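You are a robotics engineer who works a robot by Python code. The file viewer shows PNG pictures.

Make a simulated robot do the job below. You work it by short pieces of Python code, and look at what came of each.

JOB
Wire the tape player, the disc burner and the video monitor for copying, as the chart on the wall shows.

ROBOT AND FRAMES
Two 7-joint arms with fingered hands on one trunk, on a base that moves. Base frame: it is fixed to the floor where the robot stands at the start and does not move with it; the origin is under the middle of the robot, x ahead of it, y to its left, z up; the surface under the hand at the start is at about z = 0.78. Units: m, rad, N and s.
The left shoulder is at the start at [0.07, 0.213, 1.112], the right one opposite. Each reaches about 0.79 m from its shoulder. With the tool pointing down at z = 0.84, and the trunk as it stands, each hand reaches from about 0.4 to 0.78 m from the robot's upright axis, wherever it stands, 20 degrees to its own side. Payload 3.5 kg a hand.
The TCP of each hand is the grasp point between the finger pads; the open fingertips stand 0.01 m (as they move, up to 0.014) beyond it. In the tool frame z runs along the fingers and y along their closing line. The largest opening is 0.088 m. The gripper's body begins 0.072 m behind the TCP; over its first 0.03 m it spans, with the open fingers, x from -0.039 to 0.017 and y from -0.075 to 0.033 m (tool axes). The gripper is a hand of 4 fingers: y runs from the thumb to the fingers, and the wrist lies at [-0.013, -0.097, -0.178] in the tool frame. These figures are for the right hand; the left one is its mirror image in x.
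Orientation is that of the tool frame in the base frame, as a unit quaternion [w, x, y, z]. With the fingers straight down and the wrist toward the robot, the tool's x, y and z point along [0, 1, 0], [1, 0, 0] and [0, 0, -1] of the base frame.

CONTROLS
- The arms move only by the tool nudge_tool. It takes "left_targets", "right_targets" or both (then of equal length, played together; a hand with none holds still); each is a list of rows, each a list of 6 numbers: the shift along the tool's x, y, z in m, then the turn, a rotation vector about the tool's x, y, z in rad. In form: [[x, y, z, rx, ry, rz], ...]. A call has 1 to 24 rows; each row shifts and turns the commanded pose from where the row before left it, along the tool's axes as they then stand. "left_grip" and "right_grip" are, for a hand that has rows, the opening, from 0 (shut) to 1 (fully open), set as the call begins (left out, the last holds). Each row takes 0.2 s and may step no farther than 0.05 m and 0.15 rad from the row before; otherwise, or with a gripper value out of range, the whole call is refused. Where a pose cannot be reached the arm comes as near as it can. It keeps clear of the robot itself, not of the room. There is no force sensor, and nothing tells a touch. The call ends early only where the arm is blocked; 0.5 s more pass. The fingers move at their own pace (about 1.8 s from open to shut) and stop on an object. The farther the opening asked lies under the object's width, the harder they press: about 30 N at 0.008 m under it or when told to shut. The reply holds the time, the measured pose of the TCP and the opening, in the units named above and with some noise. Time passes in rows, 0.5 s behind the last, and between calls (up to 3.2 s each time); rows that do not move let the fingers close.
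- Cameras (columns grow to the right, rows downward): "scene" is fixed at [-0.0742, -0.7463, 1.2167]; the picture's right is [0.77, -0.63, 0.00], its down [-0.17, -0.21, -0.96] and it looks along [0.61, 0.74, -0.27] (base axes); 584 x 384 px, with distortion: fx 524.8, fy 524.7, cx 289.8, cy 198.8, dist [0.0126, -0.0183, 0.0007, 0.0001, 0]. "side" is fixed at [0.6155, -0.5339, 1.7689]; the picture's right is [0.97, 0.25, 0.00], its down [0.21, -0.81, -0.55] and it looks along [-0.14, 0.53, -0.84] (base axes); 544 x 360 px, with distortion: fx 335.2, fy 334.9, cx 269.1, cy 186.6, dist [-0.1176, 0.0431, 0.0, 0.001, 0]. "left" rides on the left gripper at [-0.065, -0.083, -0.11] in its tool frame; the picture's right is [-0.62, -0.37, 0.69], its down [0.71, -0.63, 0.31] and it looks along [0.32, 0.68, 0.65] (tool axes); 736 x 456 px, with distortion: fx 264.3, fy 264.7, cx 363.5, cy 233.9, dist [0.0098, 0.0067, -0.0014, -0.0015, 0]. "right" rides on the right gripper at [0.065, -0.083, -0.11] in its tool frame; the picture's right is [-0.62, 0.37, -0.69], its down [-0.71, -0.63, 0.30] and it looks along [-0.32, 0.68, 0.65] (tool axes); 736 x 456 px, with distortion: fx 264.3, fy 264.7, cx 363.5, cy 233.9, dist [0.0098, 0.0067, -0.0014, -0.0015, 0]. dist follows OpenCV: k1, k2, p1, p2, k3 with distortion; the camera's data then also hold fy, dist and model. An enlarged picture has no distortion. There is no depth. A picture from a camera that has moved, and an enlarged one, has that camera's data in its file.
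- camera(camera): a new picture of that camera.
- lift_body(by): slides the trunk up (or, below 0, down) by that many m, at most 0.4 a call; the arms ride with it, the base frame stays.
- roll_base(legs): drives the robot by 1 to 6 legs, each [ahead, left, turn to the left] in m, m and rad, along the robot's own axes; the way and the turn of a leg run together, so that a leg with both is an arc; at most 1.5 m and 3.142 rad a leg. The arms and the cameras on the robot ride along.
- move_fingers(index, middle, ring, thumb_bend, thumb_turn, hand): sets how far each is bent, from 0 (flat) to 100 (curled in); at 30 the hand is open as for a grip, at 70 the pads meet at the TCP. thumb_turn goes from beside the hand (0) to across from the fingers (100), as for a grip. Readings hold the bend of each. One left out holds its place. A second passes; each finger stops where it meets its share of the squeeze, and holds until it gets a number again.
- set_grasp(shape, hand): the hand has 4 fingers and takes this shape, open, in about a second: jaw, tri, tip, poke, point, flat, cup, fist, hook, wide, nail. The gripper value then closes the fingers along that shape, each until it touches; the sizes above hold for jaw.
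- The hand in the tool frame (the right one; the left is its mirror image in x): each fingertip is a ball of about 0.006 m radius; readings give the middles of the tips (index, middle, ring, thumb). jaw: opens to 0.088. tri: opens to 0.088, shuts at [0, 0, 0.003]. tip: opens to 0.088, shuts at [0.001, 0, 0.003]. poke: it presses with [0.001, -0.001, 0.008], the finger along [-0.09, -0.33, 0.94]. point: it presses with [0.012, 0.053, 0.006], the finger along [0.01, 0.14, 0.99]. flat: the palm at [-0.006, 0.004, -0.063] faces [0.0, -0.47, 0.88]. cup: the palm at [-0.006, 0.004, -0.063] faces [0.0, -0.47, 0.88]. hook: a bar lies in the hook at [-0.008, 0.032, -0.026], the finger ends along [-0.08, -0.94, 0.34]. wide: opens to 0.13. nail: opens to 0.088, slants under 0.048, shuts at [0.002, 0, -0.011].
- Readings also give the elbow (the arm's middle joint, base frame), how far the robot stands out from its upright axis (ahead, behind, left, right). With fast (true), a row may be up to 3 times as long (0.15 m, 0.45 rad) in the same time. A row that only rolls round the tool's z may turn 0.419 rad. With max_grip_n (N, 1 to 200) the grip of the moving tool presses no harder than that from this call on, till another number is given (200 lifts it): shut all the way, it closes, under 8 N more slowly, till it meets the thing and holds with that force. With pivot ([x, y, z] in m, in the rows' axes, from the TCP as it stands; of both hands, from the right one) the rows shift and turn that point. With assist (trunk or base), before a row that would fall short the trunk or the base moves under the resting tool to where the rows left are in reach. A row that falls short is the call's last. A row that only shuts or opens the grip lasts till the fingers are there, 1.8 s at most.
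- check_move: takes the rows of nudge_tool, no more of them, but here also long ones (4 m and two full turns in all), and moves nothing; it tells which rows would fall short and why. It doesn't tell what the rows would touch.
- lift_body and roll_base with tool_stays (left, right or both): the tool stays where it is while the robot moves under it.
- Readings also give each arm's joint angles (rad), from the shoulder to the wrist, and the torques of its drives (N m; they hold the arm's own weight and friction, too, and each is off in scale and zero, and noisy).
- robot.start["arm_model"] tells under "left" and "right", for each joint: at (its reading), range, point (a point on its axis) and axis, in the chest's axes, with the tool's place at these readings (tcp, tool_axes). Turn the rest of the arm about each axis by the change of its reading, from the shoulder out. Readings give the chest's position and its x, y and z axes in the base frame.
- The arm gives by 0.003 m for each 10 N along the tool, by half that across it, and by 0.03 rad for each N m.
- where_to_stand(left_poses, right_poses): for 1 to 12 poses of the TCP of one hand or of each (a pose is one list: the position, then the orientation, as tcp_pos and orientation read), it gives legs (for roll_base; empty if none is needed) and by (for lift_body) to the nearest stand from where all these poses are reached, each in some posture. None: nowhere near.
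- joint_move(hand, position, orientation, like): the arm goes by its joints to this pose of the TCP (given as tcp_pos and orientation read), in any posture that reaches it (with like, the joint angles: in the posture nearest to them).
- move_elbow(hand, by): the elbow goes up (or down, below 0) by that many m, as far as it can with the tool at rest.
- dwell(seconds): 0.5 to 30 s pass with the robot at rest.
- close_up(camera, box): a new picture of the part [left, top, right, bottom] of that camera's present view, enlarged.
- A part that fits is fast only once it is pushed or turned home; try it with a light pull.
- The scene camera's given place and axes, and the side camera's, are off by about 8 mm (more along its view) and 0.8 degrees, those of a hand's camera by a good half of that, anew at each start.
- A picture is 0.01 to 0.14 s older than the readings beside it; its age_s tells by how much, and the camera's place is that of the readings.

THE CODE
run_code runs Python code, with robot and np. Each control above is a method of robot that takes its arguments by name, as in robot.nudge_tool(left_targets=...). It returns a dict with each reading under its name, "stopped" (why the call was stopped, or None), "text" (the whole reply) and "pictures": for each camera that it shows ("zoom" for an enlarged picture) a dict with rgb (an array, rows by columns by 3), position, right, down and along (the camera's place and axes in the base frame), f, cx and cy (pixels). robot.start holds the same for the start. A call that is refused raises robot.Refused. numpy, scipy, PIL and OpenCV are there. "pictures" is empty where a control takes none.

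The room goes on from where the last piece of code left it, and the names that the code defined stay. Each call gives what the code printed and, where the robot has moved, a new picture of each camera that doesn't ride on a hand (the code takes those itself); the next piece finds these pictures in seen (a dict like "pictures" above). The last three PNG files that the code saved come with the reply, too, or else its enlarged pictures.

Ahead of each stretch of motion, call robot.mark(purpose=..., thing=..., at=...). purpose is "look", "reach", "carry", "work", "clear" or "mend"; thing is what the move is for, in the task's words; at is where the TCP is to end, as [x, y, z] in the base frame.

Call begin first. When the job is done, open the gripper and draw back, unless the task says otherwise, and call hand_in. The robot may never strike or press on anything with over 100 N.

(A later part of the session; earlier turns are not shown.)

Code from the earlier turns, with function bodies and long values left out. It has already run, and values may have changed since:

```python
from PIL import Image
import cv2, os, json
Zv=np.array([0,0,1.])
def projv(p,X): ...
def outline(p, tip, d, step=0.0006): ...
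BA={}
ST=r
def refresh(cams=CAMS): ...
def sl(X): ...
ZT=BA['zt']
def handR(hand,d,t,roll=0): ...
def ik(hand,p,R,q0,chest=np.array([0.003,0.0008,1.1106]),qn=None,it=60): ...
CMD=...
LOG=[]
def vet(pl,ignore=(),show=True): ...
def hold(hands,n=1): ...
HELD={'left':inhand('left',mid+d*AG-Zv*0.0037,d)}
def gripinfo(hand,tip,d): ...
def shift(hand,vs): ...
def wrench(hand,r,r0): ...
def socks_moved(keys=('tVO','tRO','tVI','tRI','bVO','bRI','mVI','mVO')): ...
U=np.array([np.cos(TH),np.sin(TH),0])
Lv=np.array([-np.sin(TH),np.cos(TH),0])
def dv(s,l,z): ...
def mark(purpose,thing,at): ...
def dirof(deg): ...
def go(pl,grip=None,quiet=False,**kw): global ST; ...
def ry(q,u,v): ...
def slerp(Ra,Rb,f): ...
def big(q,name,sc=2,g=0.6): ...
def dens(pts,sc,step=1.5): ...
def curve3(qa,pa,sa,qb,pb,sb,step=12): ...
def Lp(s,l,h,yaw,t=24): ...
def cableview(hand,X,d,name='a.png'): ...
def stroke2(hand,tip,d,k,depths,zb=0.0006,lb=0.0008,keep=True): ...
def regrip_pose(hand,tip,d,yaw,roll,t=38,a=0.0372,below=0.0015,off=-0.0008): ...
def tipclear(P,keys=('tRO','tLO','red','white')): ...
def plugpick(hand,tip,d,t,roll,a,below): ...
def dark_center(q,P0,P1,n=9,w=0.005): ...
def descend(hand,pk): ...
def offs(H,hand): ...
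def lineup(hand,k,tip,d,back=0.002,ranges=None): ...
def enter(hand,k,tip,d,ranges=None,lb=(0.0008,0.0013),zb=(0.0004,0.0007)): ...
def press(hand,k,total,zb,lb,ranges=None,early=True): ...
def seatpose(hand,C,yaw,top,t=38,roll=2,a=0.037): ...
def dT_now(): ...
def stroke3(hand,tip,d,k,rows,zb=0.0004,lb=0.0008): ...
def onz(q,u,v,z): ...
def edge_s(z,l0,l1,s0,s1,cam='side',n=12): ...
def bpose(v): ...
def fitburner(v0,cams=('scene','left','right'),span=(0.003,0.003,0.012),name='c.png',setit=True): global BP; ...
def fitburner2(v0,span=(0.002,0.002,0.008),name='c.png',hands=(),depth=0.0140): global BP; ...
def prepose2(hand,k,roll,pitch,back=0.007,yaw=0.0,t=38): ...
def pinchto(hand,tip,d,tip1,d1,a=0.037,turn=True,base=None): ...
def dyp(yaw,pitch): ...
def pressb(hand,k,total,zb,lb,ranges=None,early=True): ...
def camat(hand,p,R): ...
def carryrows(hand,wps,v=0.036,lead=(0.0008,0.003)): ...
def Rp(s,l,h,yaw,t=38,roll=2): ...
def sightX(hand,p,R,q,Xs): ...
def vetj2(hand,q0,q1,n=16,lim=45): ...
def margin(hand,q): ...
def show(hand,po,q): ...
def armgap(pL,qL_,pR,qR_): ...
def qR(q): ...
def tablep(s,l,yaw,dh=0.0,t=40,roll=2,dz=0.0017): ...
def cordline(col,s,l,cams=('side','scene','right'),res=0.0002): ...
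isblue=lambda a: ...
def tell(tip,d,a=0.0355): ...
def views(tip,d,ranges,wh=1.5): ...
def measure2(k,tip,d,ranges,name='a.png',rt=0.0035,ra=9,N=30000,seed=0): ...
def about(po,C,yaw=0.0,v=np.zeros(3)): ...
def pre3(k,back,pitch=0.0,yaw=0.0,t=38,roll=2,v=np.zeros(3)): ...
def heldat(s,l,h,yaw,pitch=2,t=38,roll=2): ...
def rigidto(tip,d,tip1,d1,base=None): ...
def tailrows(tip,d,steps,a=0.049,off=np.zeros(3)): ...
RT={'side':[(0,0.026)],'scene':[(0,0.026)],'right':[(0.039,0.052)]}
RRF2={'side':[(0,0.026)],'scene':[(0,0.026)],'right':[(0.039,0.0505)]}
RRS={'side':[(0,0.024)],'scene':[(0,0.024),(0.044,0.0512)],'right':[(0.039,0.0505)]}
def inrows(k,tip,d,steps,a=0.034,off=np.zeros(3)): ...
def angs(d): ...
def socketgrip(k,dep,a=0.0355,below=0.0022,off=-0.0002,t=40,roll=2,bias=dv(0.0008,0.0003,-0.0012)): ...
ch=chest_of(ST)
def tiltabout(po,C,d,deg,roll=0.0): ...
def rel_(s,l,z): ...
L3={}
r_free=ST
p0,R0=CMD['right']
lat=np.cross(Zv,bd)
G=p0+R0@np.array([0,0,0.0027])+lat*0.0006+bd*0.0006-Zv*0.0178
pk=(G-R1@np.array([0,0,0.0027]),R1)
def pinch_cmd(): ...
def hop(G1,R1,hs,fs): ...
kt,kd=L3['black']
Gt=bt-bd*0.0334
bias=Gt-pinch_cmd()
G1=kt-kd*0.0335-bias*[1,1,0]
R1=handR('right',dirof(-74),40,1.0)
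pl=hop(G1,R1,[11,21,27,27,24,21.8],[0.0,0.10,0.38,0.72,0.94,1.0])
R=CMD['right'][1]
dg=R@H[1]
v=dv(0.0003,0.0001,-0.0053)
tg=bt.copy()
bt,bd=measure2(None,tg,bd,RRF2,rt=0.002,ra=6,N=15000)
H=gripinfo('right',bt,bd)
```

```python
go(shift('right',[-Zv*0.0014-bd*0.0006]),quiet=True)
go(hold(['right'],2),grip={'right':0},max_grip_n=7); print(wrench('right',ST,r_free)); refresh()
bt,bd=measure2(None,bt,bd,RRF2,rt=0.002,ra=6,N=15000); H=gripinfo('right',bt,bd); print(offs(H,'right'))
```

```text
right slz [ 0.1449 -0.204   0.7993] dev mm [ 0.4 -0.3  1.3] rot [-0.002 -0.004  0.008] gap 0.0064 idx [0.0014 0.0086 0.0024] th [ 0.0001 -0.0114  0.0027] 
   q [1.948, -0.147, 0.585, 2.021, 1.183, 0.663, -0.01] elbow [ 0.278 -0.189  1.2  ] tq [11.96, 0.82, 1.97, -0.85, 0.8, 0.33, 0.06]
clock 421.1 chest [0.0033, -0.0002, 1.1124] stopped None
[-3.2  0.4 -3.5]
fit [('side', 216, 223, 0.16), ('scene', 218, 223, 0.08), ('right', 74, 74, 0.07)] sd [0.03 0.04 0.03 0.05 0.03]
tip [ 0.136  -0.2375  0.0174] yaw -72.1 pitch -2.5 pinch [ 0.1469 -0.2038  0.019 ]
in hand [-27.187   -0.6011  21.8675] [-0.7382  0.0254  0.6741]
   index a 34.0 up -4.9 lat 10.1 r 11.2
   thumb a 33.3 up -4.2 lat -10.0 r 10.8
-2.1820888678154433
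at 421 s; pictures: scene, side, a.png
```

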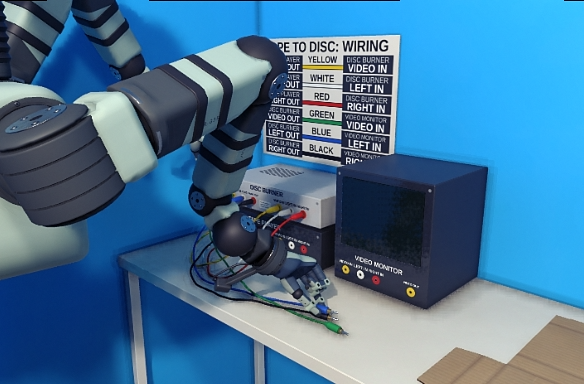

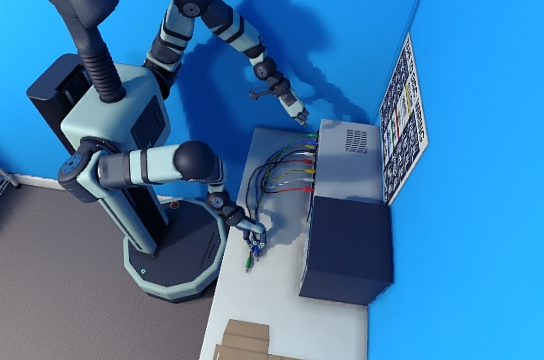

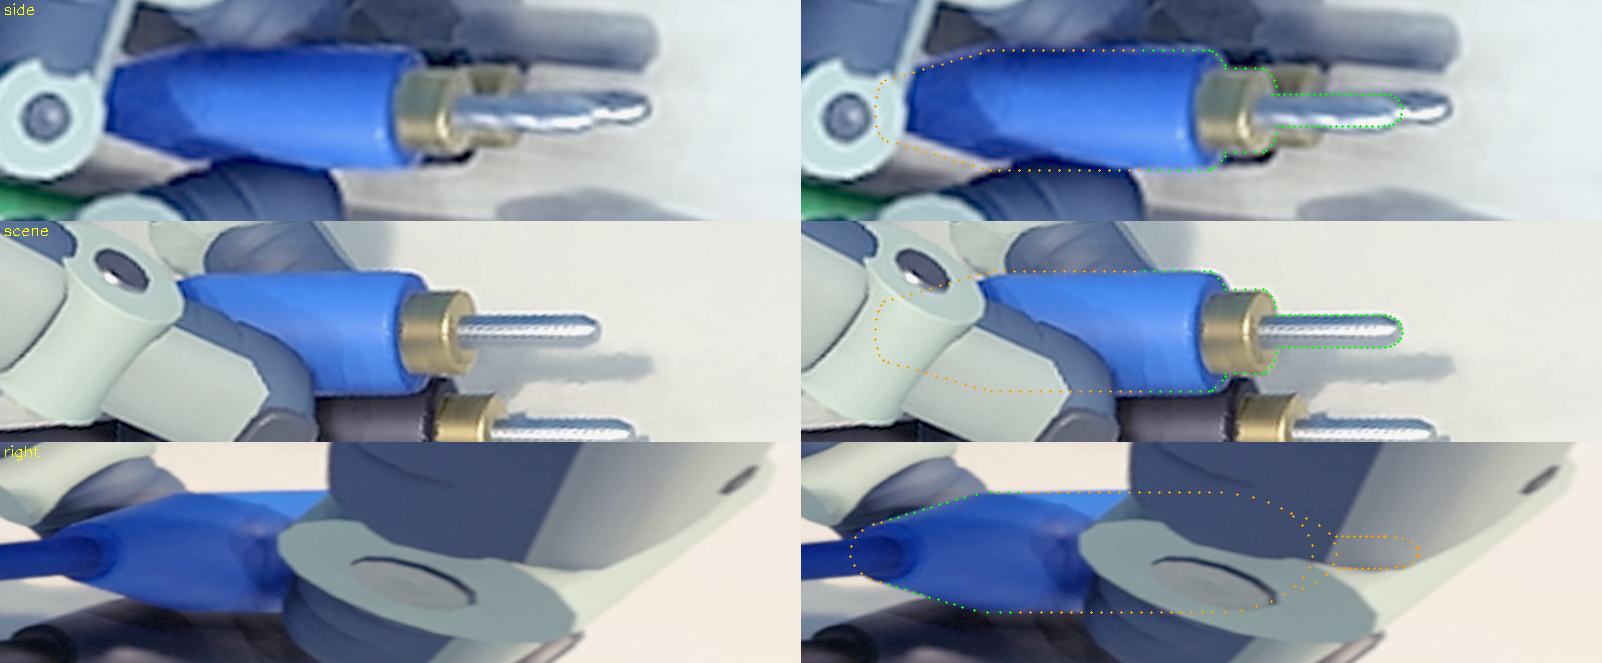

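```python
mark('mend','free plug of the blue cable (pinch a little too deep)',CMD['right'][0]+Zv*0.0016)
go(shift('right',[Zv*0.0004,Zv*0.0017]),grip={'right':0.125},quiet=True)
refresh(); bt,bd=measure2(None,bt,bd,RRF2,rt=0.002,ra=6,N=15000); H=gripinfo('right',bt,bd); o=offs(H,'right'); print(o, ST['right_finger_gap'])
```

```text
fit [('side', 211, 222, 0.2), ('scene', 222, 225, 0.11), ('right', 69, 69, 0.08)] sd [0.04 0.05 0.04 0.07 0.04]
tip [ 0.1378 -0.2384  0.0212] yaw -76.0 pitch 1.9 pinch [ 0.1463 -0.2039  0.0201]
in hand [-28.3798  -3.5375  19.8187] [-0.7852 -0.0424  0.6178]
   index a 33.8 up -5.1 lat 12.5 r 13.5
   thumb a 32.2 up -4.3 lat -10.5 r 11.4
-1.972353505006878 0.0113
at 423 s; pictures: scene, side, a.png
```

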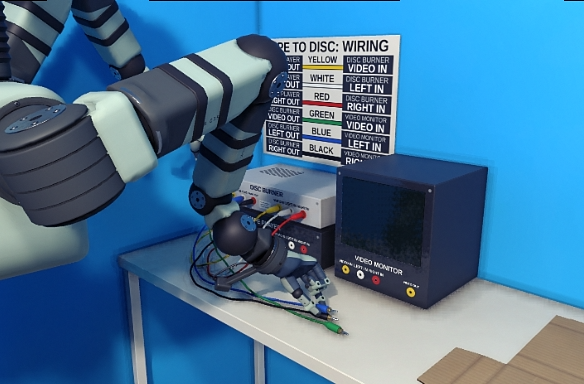

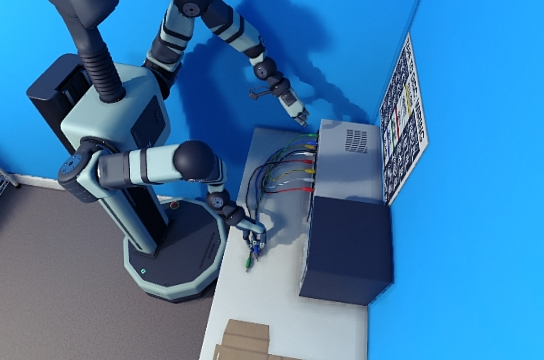

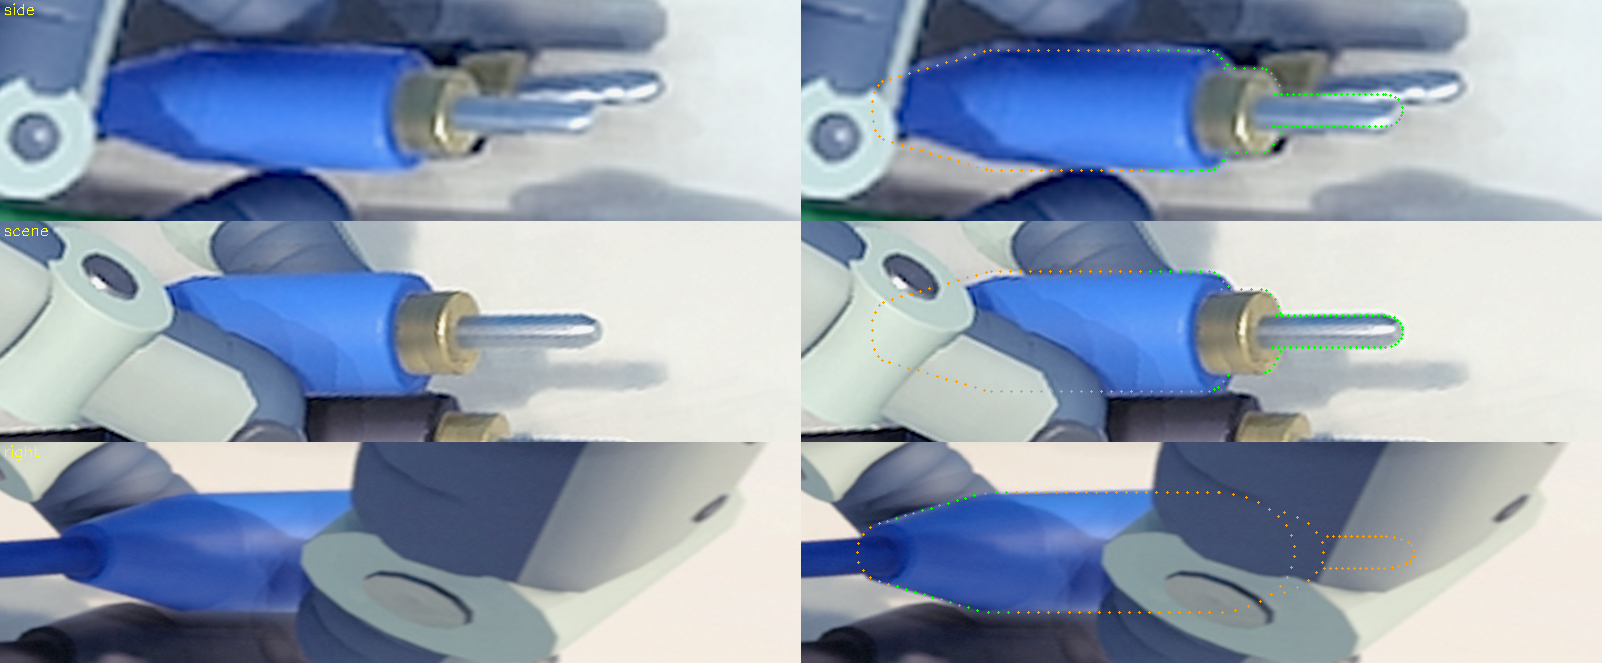

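```python
go(shift('right',[Zv*0.0006]),grip={'right':0.16},quiet=True)
refresh(); tg=bt.copy(); tg[2]=ZT+0.0185
bt,bd=measure2(None,tg,dirof(-74),RRF2,rt=0.004,ra=8,N=30000); H=gripinfo('right',bt,bd); o=offs(H,'right'); print(o, ST['right_finger_gap'])
```

```text
fit [('side', 217, 221, 0.15), ('scene', 223, 226, 0.11), ('right', 68, 68, 0.06)] sd [0.03 0.04 0.04 0.06 0.04]
tip [ 0.1406 -0.2394  0.0177] yaw -81.2 pitch -0.7 pinch [ 0.146  -0.2043  0.0181]
in hand [-26.2447  -6.4496  22.717 ] [-0.7501 -0.1319  0.6481]
   index a 35.0 up -3.3 lat 15.8 r 16.1
   thumb a 32.1 up -1.7 lat -11.7 r 11.8
0.030302162782085834 0.0149
at 424 s; pictures: scene, side, a.png
```

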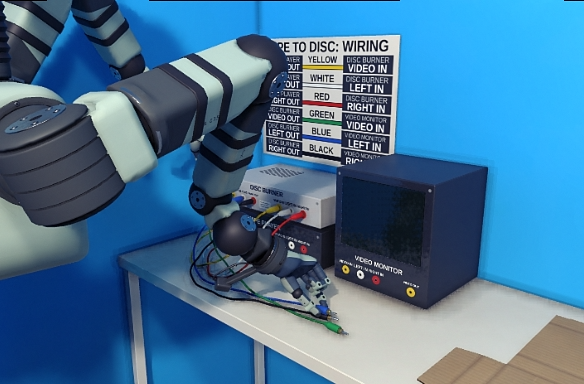

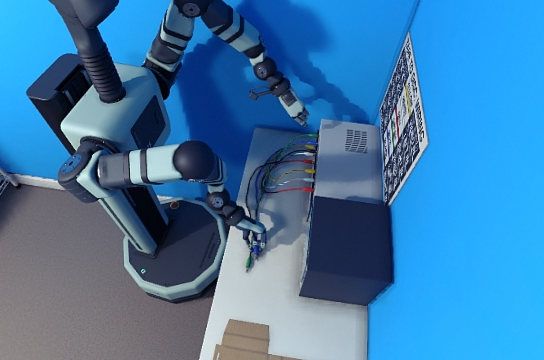

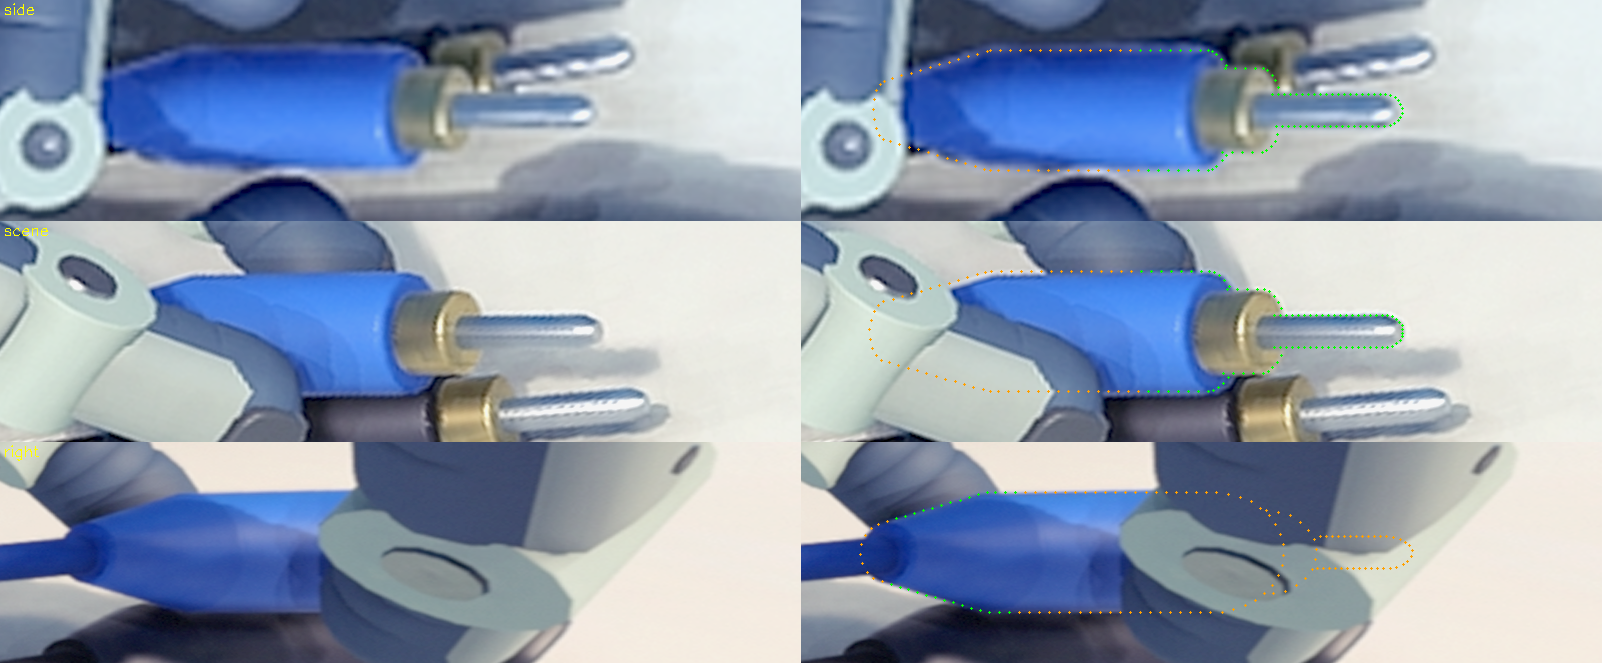

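```python
po=about(tuple(CMD['right']),pinch_cmd(),-4,Zv*0.0006-np.cross(Zv,bd)*0.0005-bd*0.0005)
go({'right':[po]*3},grip={'right':0},max_grip_n=7); print(wrench('right',ST,r_free)); refresh()
bt,bd=measure2(None,bt,bd,RRF2,rt=0.002,ra=7,N=15000); H=gripinfo('right',bt,bd); print(offs(H,'right'))
```

```text
right slz [ 0.1444 -0.2035  0.8011] dev mm [-0.6 -0.2  0.2] rot [0.    0.002 0.005] gap 0.0111 idx [0.0015 0.0111 0.0031] th [-0.0005 -0.0091  0.0022] 
   q [1.946, -0.162, 0.606, 1.984, 1.222, 0.59, 0.038] elbow [ 0.278 -0.187  1.197] tq [12.0, 0.58, 1.84, -0.86, 0.81, 0.35, -0.01]
clock 424.9 chest [0.0032, -0.0001, 1.1124] stopped None
[-2.6  0.6 -2.9]
fit [('side', 216, 220, 0.2), ('scene', 222, 225, 0.1), ('right', 70, 70, 0.11)] sd [0.03 0.04 0.03 0.06 0.04]
tip [ 0.1369 -0.2375  0.0177] yaw -76.7 pitch -1.1 pinch [ 0.145  -0.2029  0.0184]
in hand [-25.703    0.8114  23.5372] [-0.7529  0.0184  0.6578]
   index a 33.7 up -2.5 lat 10.9 r 11.2
   thumb a 33.2 up -0.5 lat -9.3 r 9.3
0.8136295164164371
at 425 s; pictures: scene, side, a.png
```

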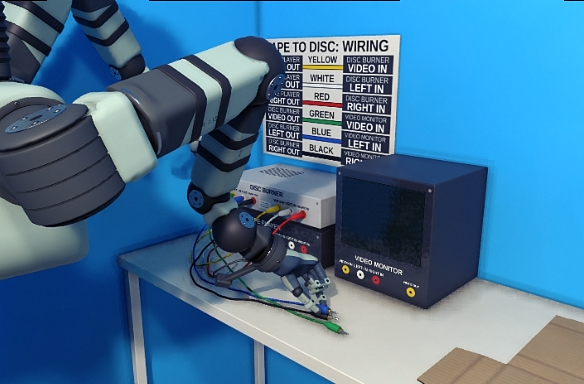

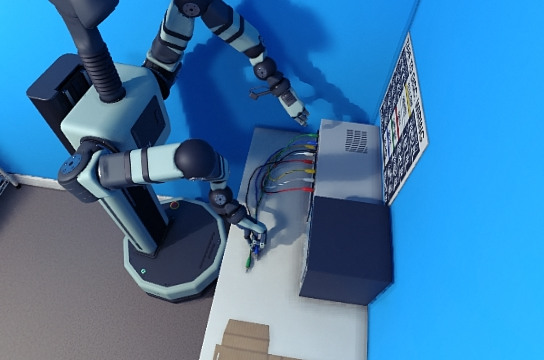

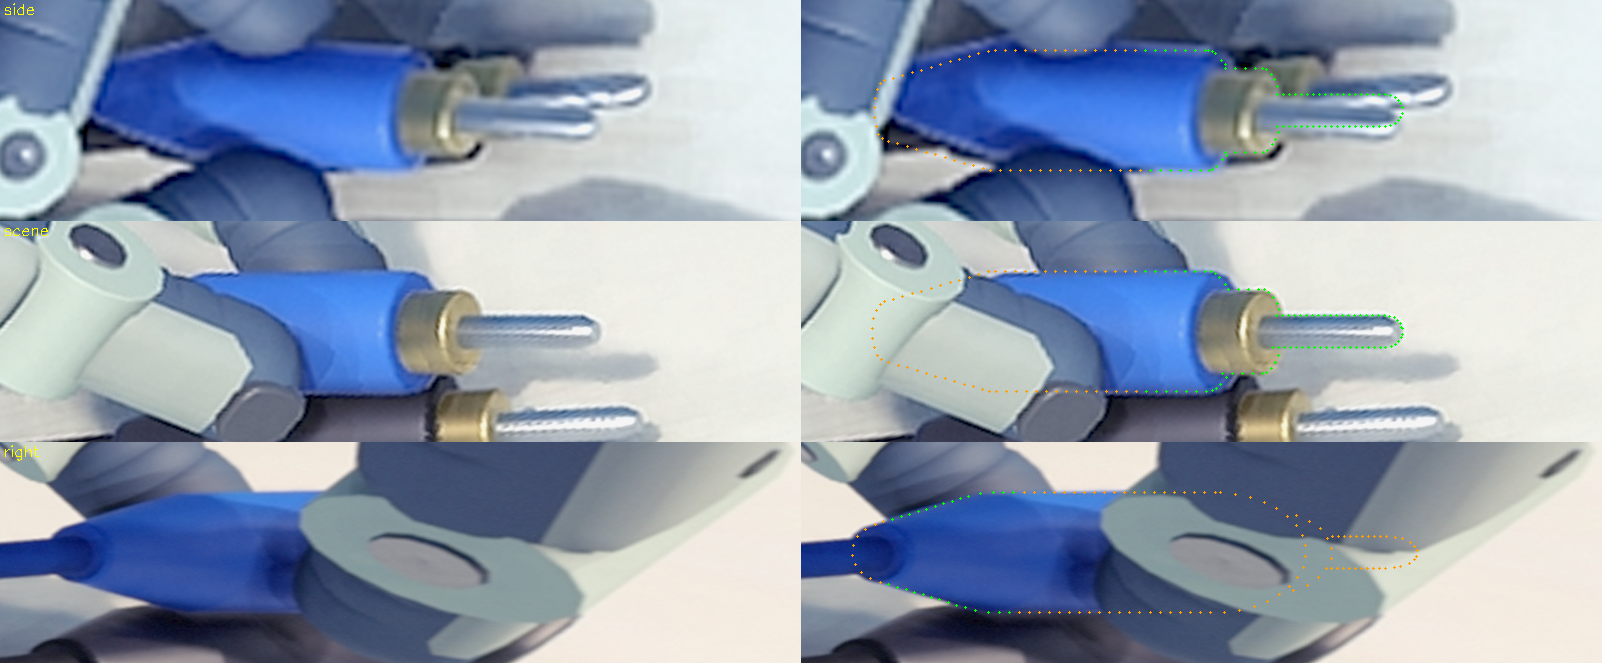

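```python
HELD['right']=H
fin=pre3('mLI',0.009,pitch=0,yaw=1,t=41,roll=1.5)
wps=[heldat(0.118,-0.228,0.034,-62,pitch=0,t=41,roll=1.2),heldat(0.065,-0.198,0.036,-24,pitch=0,t=41,roll=1.5),pre3('mLI',0.022,pitch=0,yaw=-2,t=41,roll=1.5,v=Zv*0.002),fin]
pl=carryrows('right',wps,v=0.03,lead=(0.002,0.007)); vet(pl)
q=np.array(ST['right_joint angles'])
for po in pl['right']:
    q,e=ik('right',*po,q,ch); print(((sl(po[0]+po[1]@H[0])-[0,0,ZT])*1000).round(0),'%.0f'%angs(po[1]@H[1])[0],end=' '); show('right',po,q)
home=pre3('mLI',-0.014,t=41,roll=1.5); show('right',home,ik('right',*home,q,ch)[0])
socks_moved(('mVI','mLI','mRI','mVO')); print(sl(BA['sock']['mLI']))
```

```text
right 20 rows; ikerr 0.0001 q [ 1.97  0.21  0.03  1.61 -0.69  0.08 -2.05] {'monitor': (34, 0, 19), 'table': (15, 0, 0)} | ['every row is in reach']
[ 137. -237.   21.] -77   q [ 1.95 -0.16  0.61  1.98  1.22  0.58  0.03] marg 0.24 elbow [ 0.274 -0.186  1.197] {'table': (15, 0)}
[ 137. -237.   26.] -77   q [ 1.96 -0.15  0.61  2.    1.22  0.58  0.03] marg 0.24 elbow [ 0.275 -0.187  1.202] {'table': (20, 0)}
[ 136. -236.   26.] -76   q [ 1.97 -0.15  0.61  2.    1.21  0.59  0.01] marg 0.25 elbow [ 0.276 -0.189  1.203] {'table': (21, 0)}
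[ 131. -234.   29.] -72   q [ 1.98 -0.13  0.6   2.03  1.17  0.64 -0.05] marg 0.27 elbow [ 0.277 -0.193  1.207] {'table': (23, 0)}
[ 125. -231.   32.] -67   q [ 2.   -0.11  0.59  2.06  1.11  0.71 -0.14] marg 0.29 elbow [ 0.278 -0.201  1.213] {}
[ 118. -228.   34.] -62   q [ 2.02 -0.07  0.57  2.09  1.02  0.78 -0.27] marg 0.33 elbow [ 0.28  -0.212  1.219] {}
[ 112. -225.   34.] -57   q [ 2.04 -0.03  0.54  2.11  0.89  0.84 -0.44] marg 0.38 elbow [ 0.282 -0.226  1.224] {}
[ 106. -221.   35.] -53   q [ 2.06  0.02  0.5   2.12  0.72  0.88 -0.64] marg 0.39 elbow [ 0.285 -0.241  1.23 ] {}
[  99. -217.   35.] -48   q [ 2.09  0.07  0.43  2.13  0.5   0.9  -0.88] marg 0.38 elbow [ 0.29  -0.255  1.237] {}
[  92. -213.   36.] -43   q [ 2.11  0.1   0.35  2.13  0.25  0.89 -1.12] marg 0.38 elbow [ 0.294 -0.266  1.241] {}
[  86. -209.   36.] -38   q [ 2.12  0.12  0.27  2.12  0.02  0.86 -1.34] marg 0.39 elbow [ 0.296 -0.274  1.243] {}
[  79. -205.   36.] -33   q [ 2.12  0.13  0.21  2.1  -0.17  0.8  -1.53] marg 0.41 elbow [ 0.297 -0.281  1.242] {}
[  72. -201.   36.] -28   q [ 2.11  0.15  0.15  2.07 -0.31  0.72 -1.68] marg 0.44 elbow [ 0.298 -0.287  1.24 ] {}
[  64. -198.   36.] -23   q [ 2.1   0.17  0.11  2.03 -0.42  0.63 -1.8 ] marg 0.48 elbow [ 0.298 -0.294  1.237] {}
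[  56. -194.   35.] -19   q [ 2.09  0.19  0.08  1.98 -0.5   0.54 -1.89] marg 0.53 elbow [ 0.298 -0.299  1.232] {}
[  48. -190.   34.] -14   q [ 2.07  0.2   0.06  1.93 -0.57  0.44 -1.96] marg 0.59 elbow [ 0.297 -0.303  1.227] {}
[  39. -186.   33.] -9   q [ 2.05  0.21  0.04  1.85 -0.62  0.33 -2.01] marg 0.61 elbow [ 0.295 -0.307  1.221] {}
[  27. -182.   31.] -4   q [ 2.02  0.21  0.03  1.76 -0.66  0.22 -2.04] marg 0.61 elbow [ 0.292 -0.309  1.212] {'table': (24, 0)}
[  14. -181.   29.] -0   q [ 1.99  0.21  0.03  1.66 -0.69  0.12 -2.05] marg 0.62 elbow [ 0.289 -0.31   1.203] {'table': (22, 0)}
[   9. -181.   28.] 1   q [ 1.97  0.22  0.03  1.62 -0.7   0.08 -2.05] marg 0.62 elbow [ 0.288 -0.31   1.198] {'table': (21, 0)}
  q [ 1.94  0.2   0.06  1.52 -0.67  0.04 -1.98] marg 0.6 elbow [ 0.284 -0.306  1.189] {'monitor': (11, 0), 'table': (21, 0)}
sockets seen off (l,z) mm {'mVI': [0.1, 0.0], 'mLI': [0.0, 0.1], 'mRI': [-0.0, -0.1], 'mVO': [-0.0, -0.0]}
[-0.0002 -0.1812  0.8085]
at 425 s; pictures: scene, side, 7341_zoom.png, 7342_zoom.png, 7343_zoom.png
```

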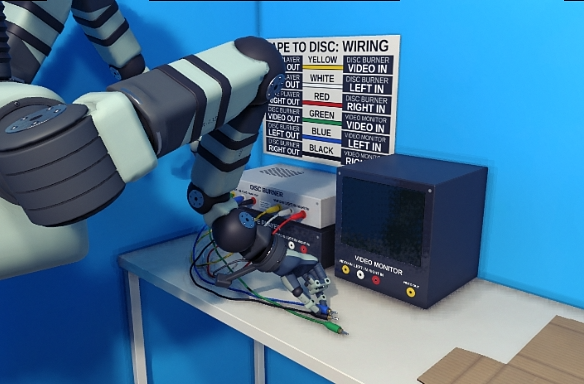

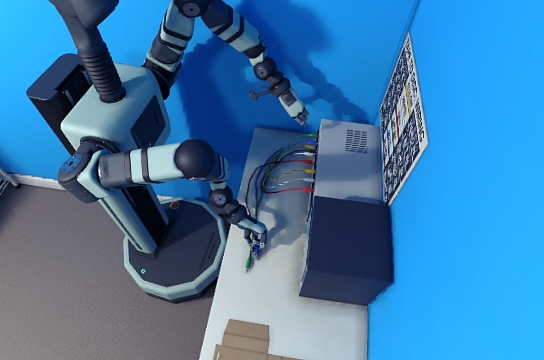

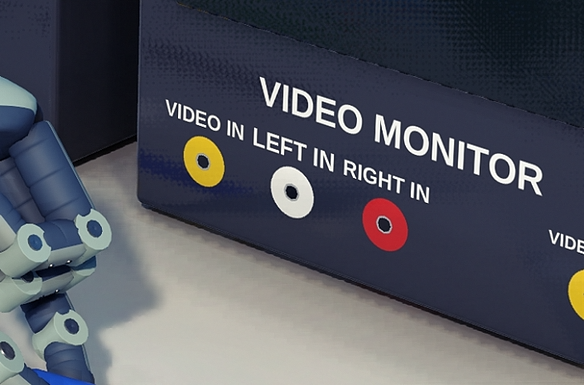

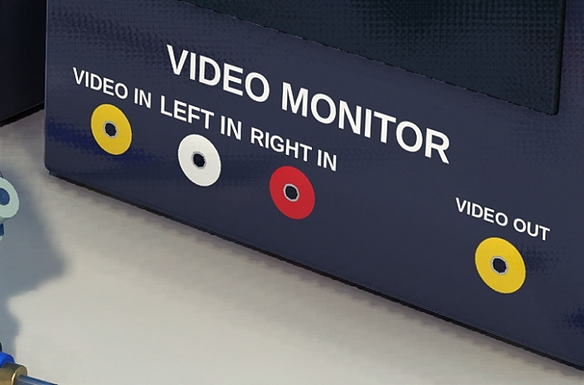

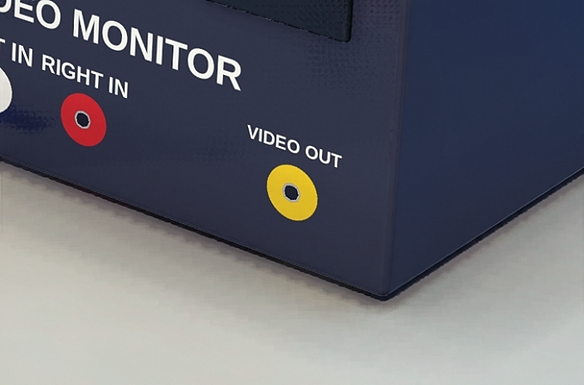

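```python
pl=carryrows('right',wps,v=0.038,lead=(0.002,0.007)); print(len(pl['right']))
mark('carry','blue plug to the monitor LEFT IN',fin[0])
go(pl,grip={'right':0},max_grip_n=8); refresh(); r_free=ST
S=BA['sock']['mLI']
bt,bd=measure2('mLI',S-U*0.009,dirof(-2),RRS,rt=0.004,ra=10); H=gripinfo('right',bt,bd); print(offs(H,'right'))
```

```text
16
right slz [ 0.0429 -0.1812  0.8084] dev mm [-0.7  0.7 -0.9] rot [-0.004  0.002 -0.   ] gap 0.0091 idx [0.001  0.0096 0.0022] th [ 0.0008 -0.0084  0.002 ] 
   q [1.988, 0.213, 0.037, 1.641, -0.686, 0.087, -2.054] elbow [ 0.292 -0.312  1.202] tq [14.97, -1.53, 1.39, -2.26, -1.0, 0.26, 0.07]
clock 429.3 chest [0.0037, -0.0002, 1.1094] stopped None
fit [('side', 205, 206, 0.17), ('scene', 136, 254, 0.25), ('right', 70, 70, 0.05)] sd [0.05 0.05 0.07 0.06 0.06]
tip vs mLI (s,l,z) mm [ 9.22 -1.71 -0.68] yaw/pitch deg [-3.   3.1]
in hand [-26.6284  -1.6343  23.4486] [-0.7858 -0.0532  0.6162]
   index a 35.4 up -0.3 lat 9.4 r 9.4
   thumb a 34.4 up -0.0 lat -8.6 r 8.6
2.0159410219414973
at 430 s; pictures: scene, side, a.png
```

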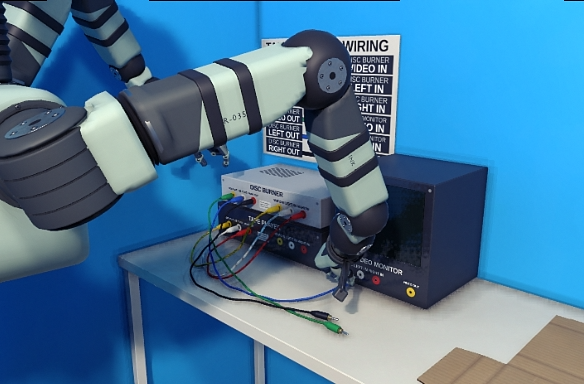

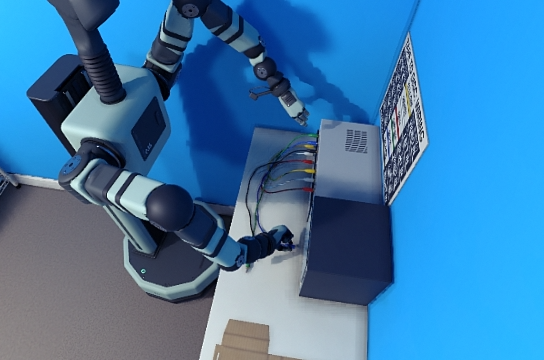

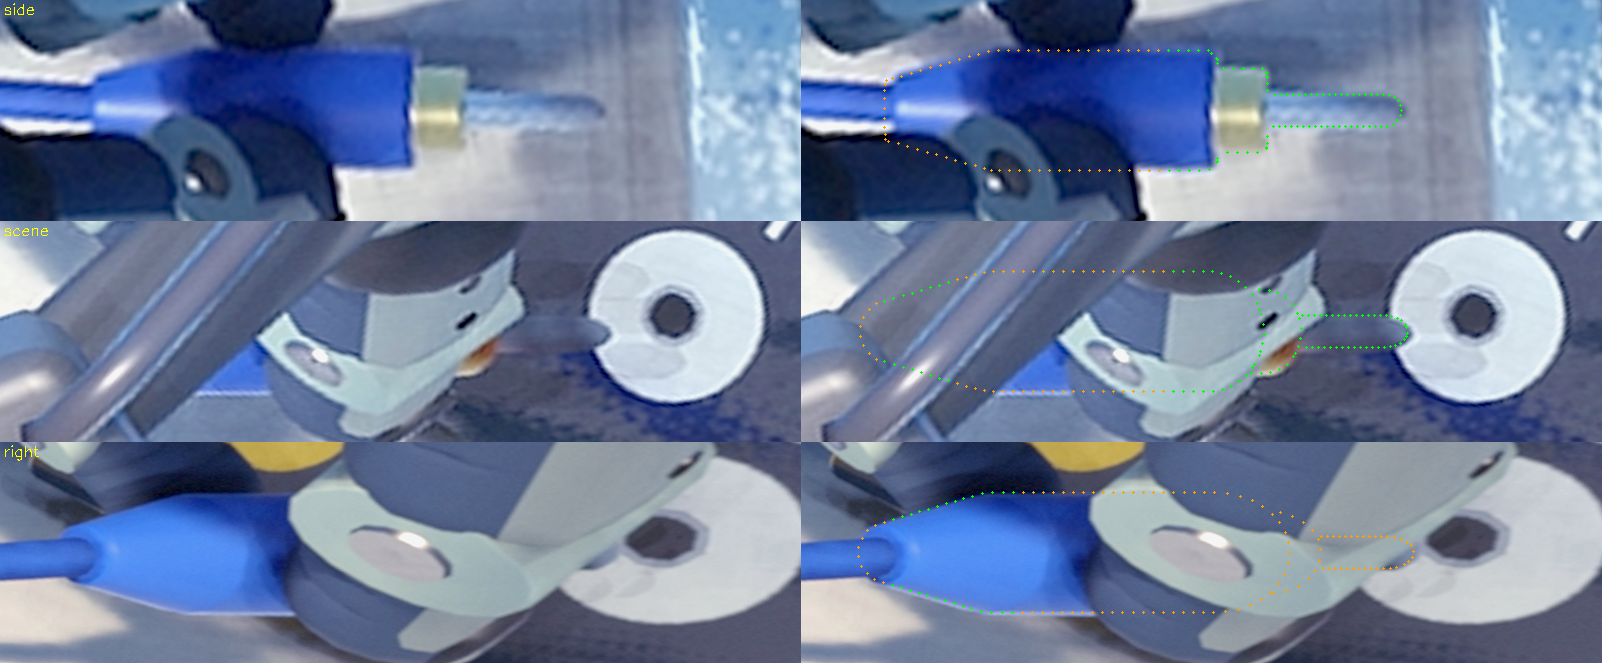

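```python
RMS={'side':[(0,0.03)],'scene':[(0,0.0125)],'right':[(0.039,0.0505)]}
bt,bd=measure2('mLI',bt,bd,RMS,rt=0.001,ra=3,N=6000,name='b.png')
v=S-U*0.0016-bt
mark('work','blue plug into the monitor LEFT IN',CMD['right'][0]+v+U*0.016)
go(shift('right',[v*[1,1,1]*0.55,v]),quiet=True); refresh()
bt,bd=measure2('mLI',bt+v,bd,RMS,rt=0.003,ra=8); H=gripinfo('right',bt,bd); print(offs(H,'right'))
```

```text
fit [('side', 231, 238, 0.15), ('scene', 64, 99, 0.19), ('right', 70, 70, 0.07)] sd [0.03 0.06 0.08 0.07 0.06]
tip vs mLI (s,l,z) mm [ 9.34 -1.18 -1.16] yaw/pitch deg [-2.2  2.4]
fit [('side', 233, 238, 0.16), ('scene', 89, 100, 0.16), ('right', 70, 70, 0.07)] sd [0.04 0.05 0.07 0.07 0.06]
tip vs mLI (s,l,z) mm [ 1.59 -1.68 -0.91] yaw/pitch deg [-2.9  2.6]
in hand [-26.1422  -1.7246  23.5721] [-0.7797 -0.0519  0.6241]
   index a 35.1 up -0.3 lat 9.5 r 9.5
   thumb a 34.1 up 0.0 lat -8.5 r 8.5
2.063993897826043
at 431 s; pictures: scene, side, b.png, a.png
```

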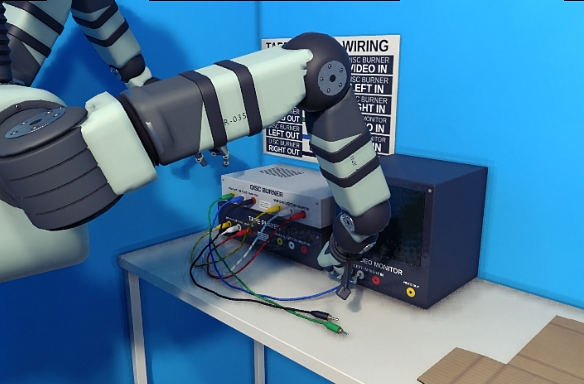

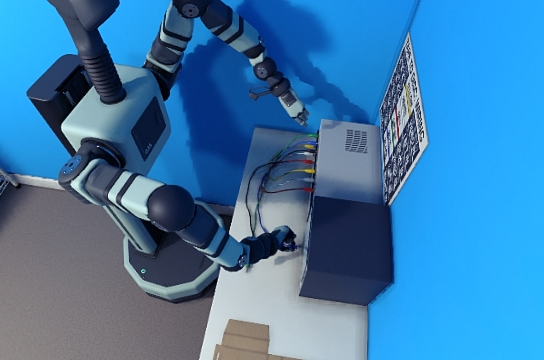

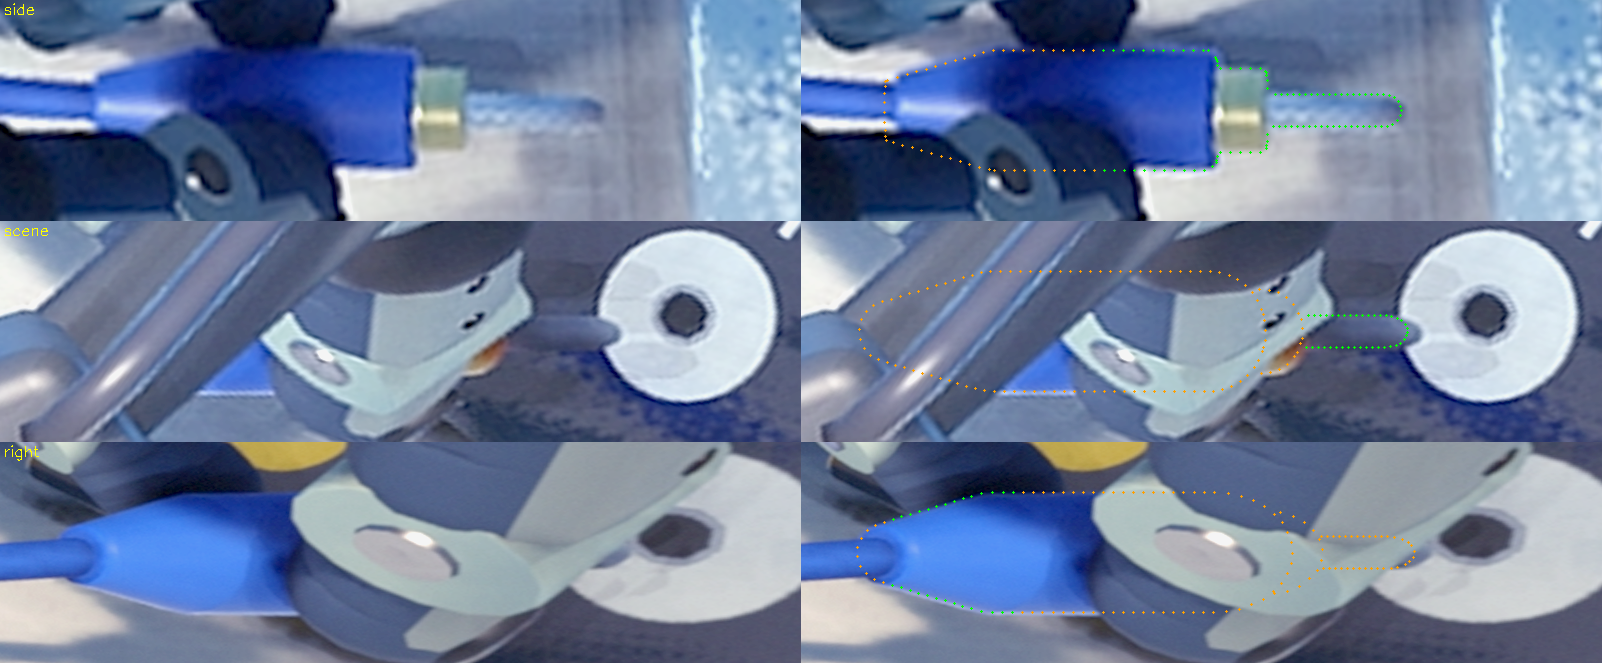

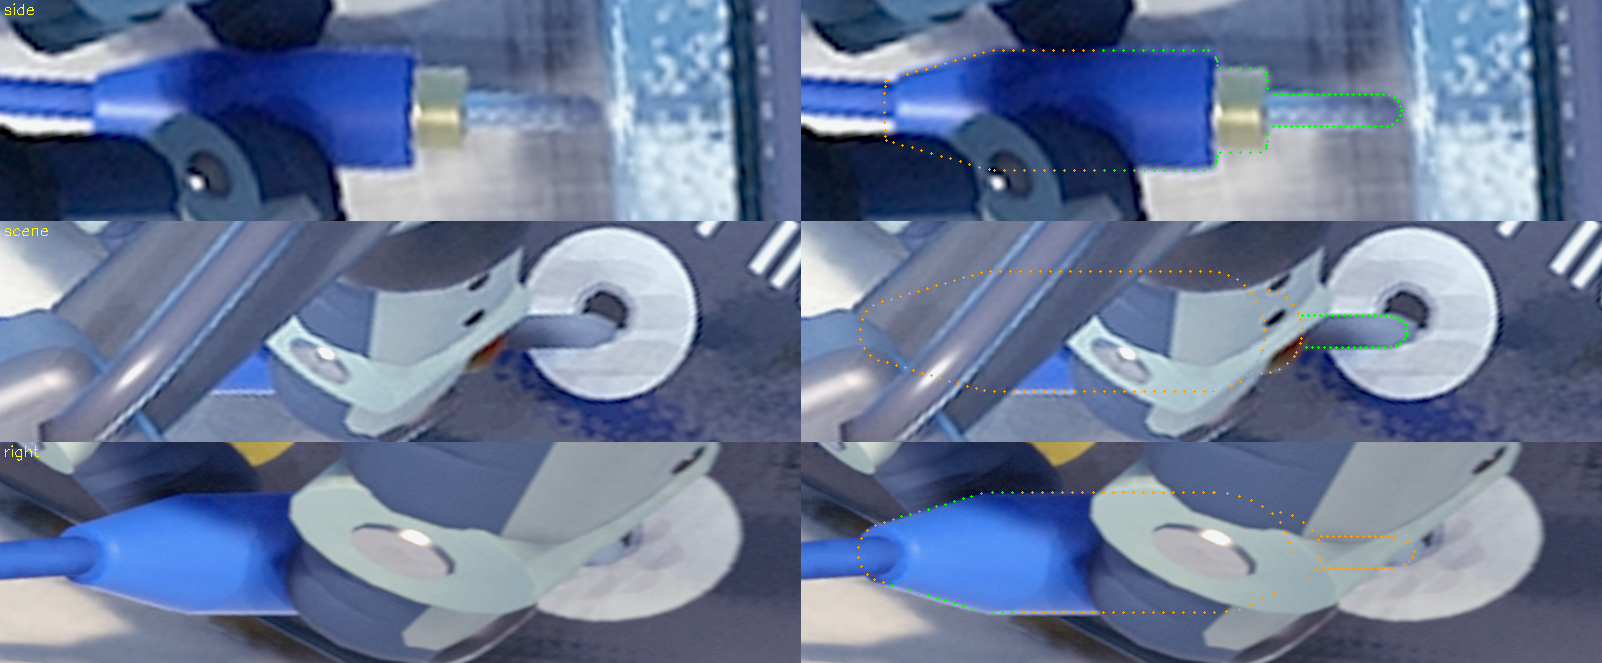

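```python
for c,st in LOG[-2:]: print(sl(c['right'][0])*1000, sl(np.array(st['right_tcp_pos']))*1000)
V=views(bt,bd,RMS); ims=[]
for q,ar,w in V:
    c=projv(q,S-U*0.004); mm=q['f']/((S-q['position'])@q['along'])/1000; sc=40/mm
    M=np.array([[sc,0,400-sc*(c[0]-0.5)],[0,sc,300-sc*(c[1]-0.5)]]); im=cv2.warpAffine(q['rgb'],M,(800,600),flags=cv2.INTER_CUBIC)
    O=outline(q,bt,bd,0.0005); P=bt-O[:,:1]*bd+O[:,1:4]
    for u in projv(q,P): cv2.circle(im,(int(round(400+sc*(u[0]-c[0]))),int(round(300+sc*(u[1]-c[1])))),1,(255,0,0),-1)
    u=projv(q,S); cv2.drawMarker(im,(int(400+sc*(u[0]-c[0])),int(300+sc*(u[1]-c[1]))),(0,255,0),0,20,1)
    for nm,e in (('L',Lv),('Z',Zv),('U',U)):
        u2=projv(q,S+e*0.002); cv2.putText(im,nm,(int(400+sc*(u2[0]-c[0]))-5,int(300+sc*(u2[1]-c[1]))+5),0,0.5,(255,255,0),1)
    ims.append(im)
Image.fromarray(np.hstack(ims)).save('a.png')
```

```text
[  43.6134 -181.9642  809.3415] [  42.8677 -181.2262  808.4   ]
[  35.8691 -180.7796  810.5007] [  36.9932 -180.8663  810.8   ]
at 431 s; pictures: none, as the robot has not moved
```

```python
import os
print(os.getcwd(), len(ims), ims[0].shape, ims[0].dtype)
Image.fromarray(np.hstack([im[100:500,100:700] for im in ims])[:, :1800]).save('b.png')
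```

```text
/workdir/runs/start0 3 (600, 800, 3) uint8
at 431 s; pictures: b.png
```

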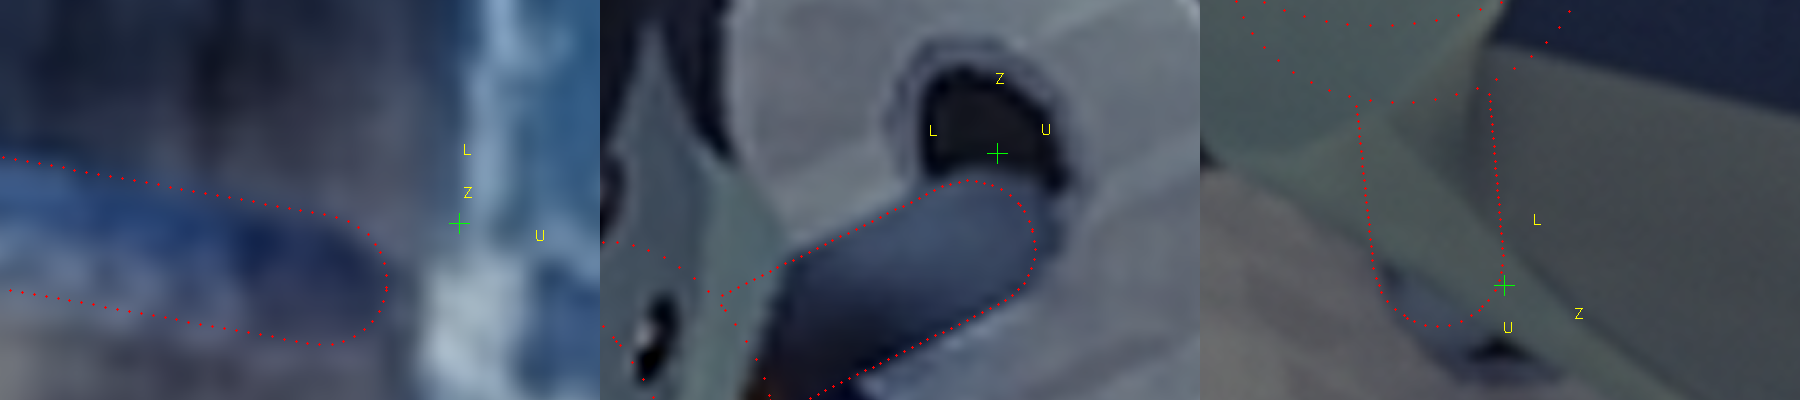

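```python
c=Lv*0.002+Zv*0.0007
go(shift('right',[c,c+U*0.0008,c+U*0.0025+Zv*0.0001,c+U*0.004+Zv*0.0002])); print(wrench('right',ST,r_free)); refresh()
RME={'side':[(0.008,0.032)],'scene':[(0.005,0.0125)],'right':[(0.039,0.0505)]}
bt,bd=measure2('mLI',S+U*0.0025,bd,RME,rt=0.0025,ra=8); H=gripinfo('right',bt,bd); print(offs(H,'right'))
```

```text
right slz [ 0.0323 -0.1779  0.8109] dev mm [ 0.5  0.9 -0.5] rot [-0.004  0.002 -0.   ] gap 0.0086 idx [0.001  0.0096 0.0022] th [-0.0001 -0.0086  0.002 ] 
   q [1.977, 0.204, 0.049, 1.592, -0.675, 0.063, -2.021] elbow [ 0.29  -0.308  1.196] tq [14.55, -0.7, 1.57, -3.1, -1.11, 0.39, 0.01]
clock 432.0 chest [0.0038, -0.0002, 1.1094] stopped None
[ 1.2 -0.2 -0. ]
fit [('side', 204, 208, 0.15), ('scene', 25, 37, 0.08), ('right', 69, 69, 0.06)] sd [0.03 0.09 0.11 0.09 0.09]
tip vs mLI (s,l,z) mm [-1.44  1.42 -0.94] yaw/pitch deg [-0.7 -0.2]
in hand [-24.6646  -0.499   24.4389] [-0.7511 -0.0126  0.6601]
   index a 34.1 up -0.2 lat 9.7 r 9.7
   thumb a 33.2 up 0.6 lat -8.5 r 8.5
2.075471295099194
at 432 s; pictures: scene, side, a.png
```

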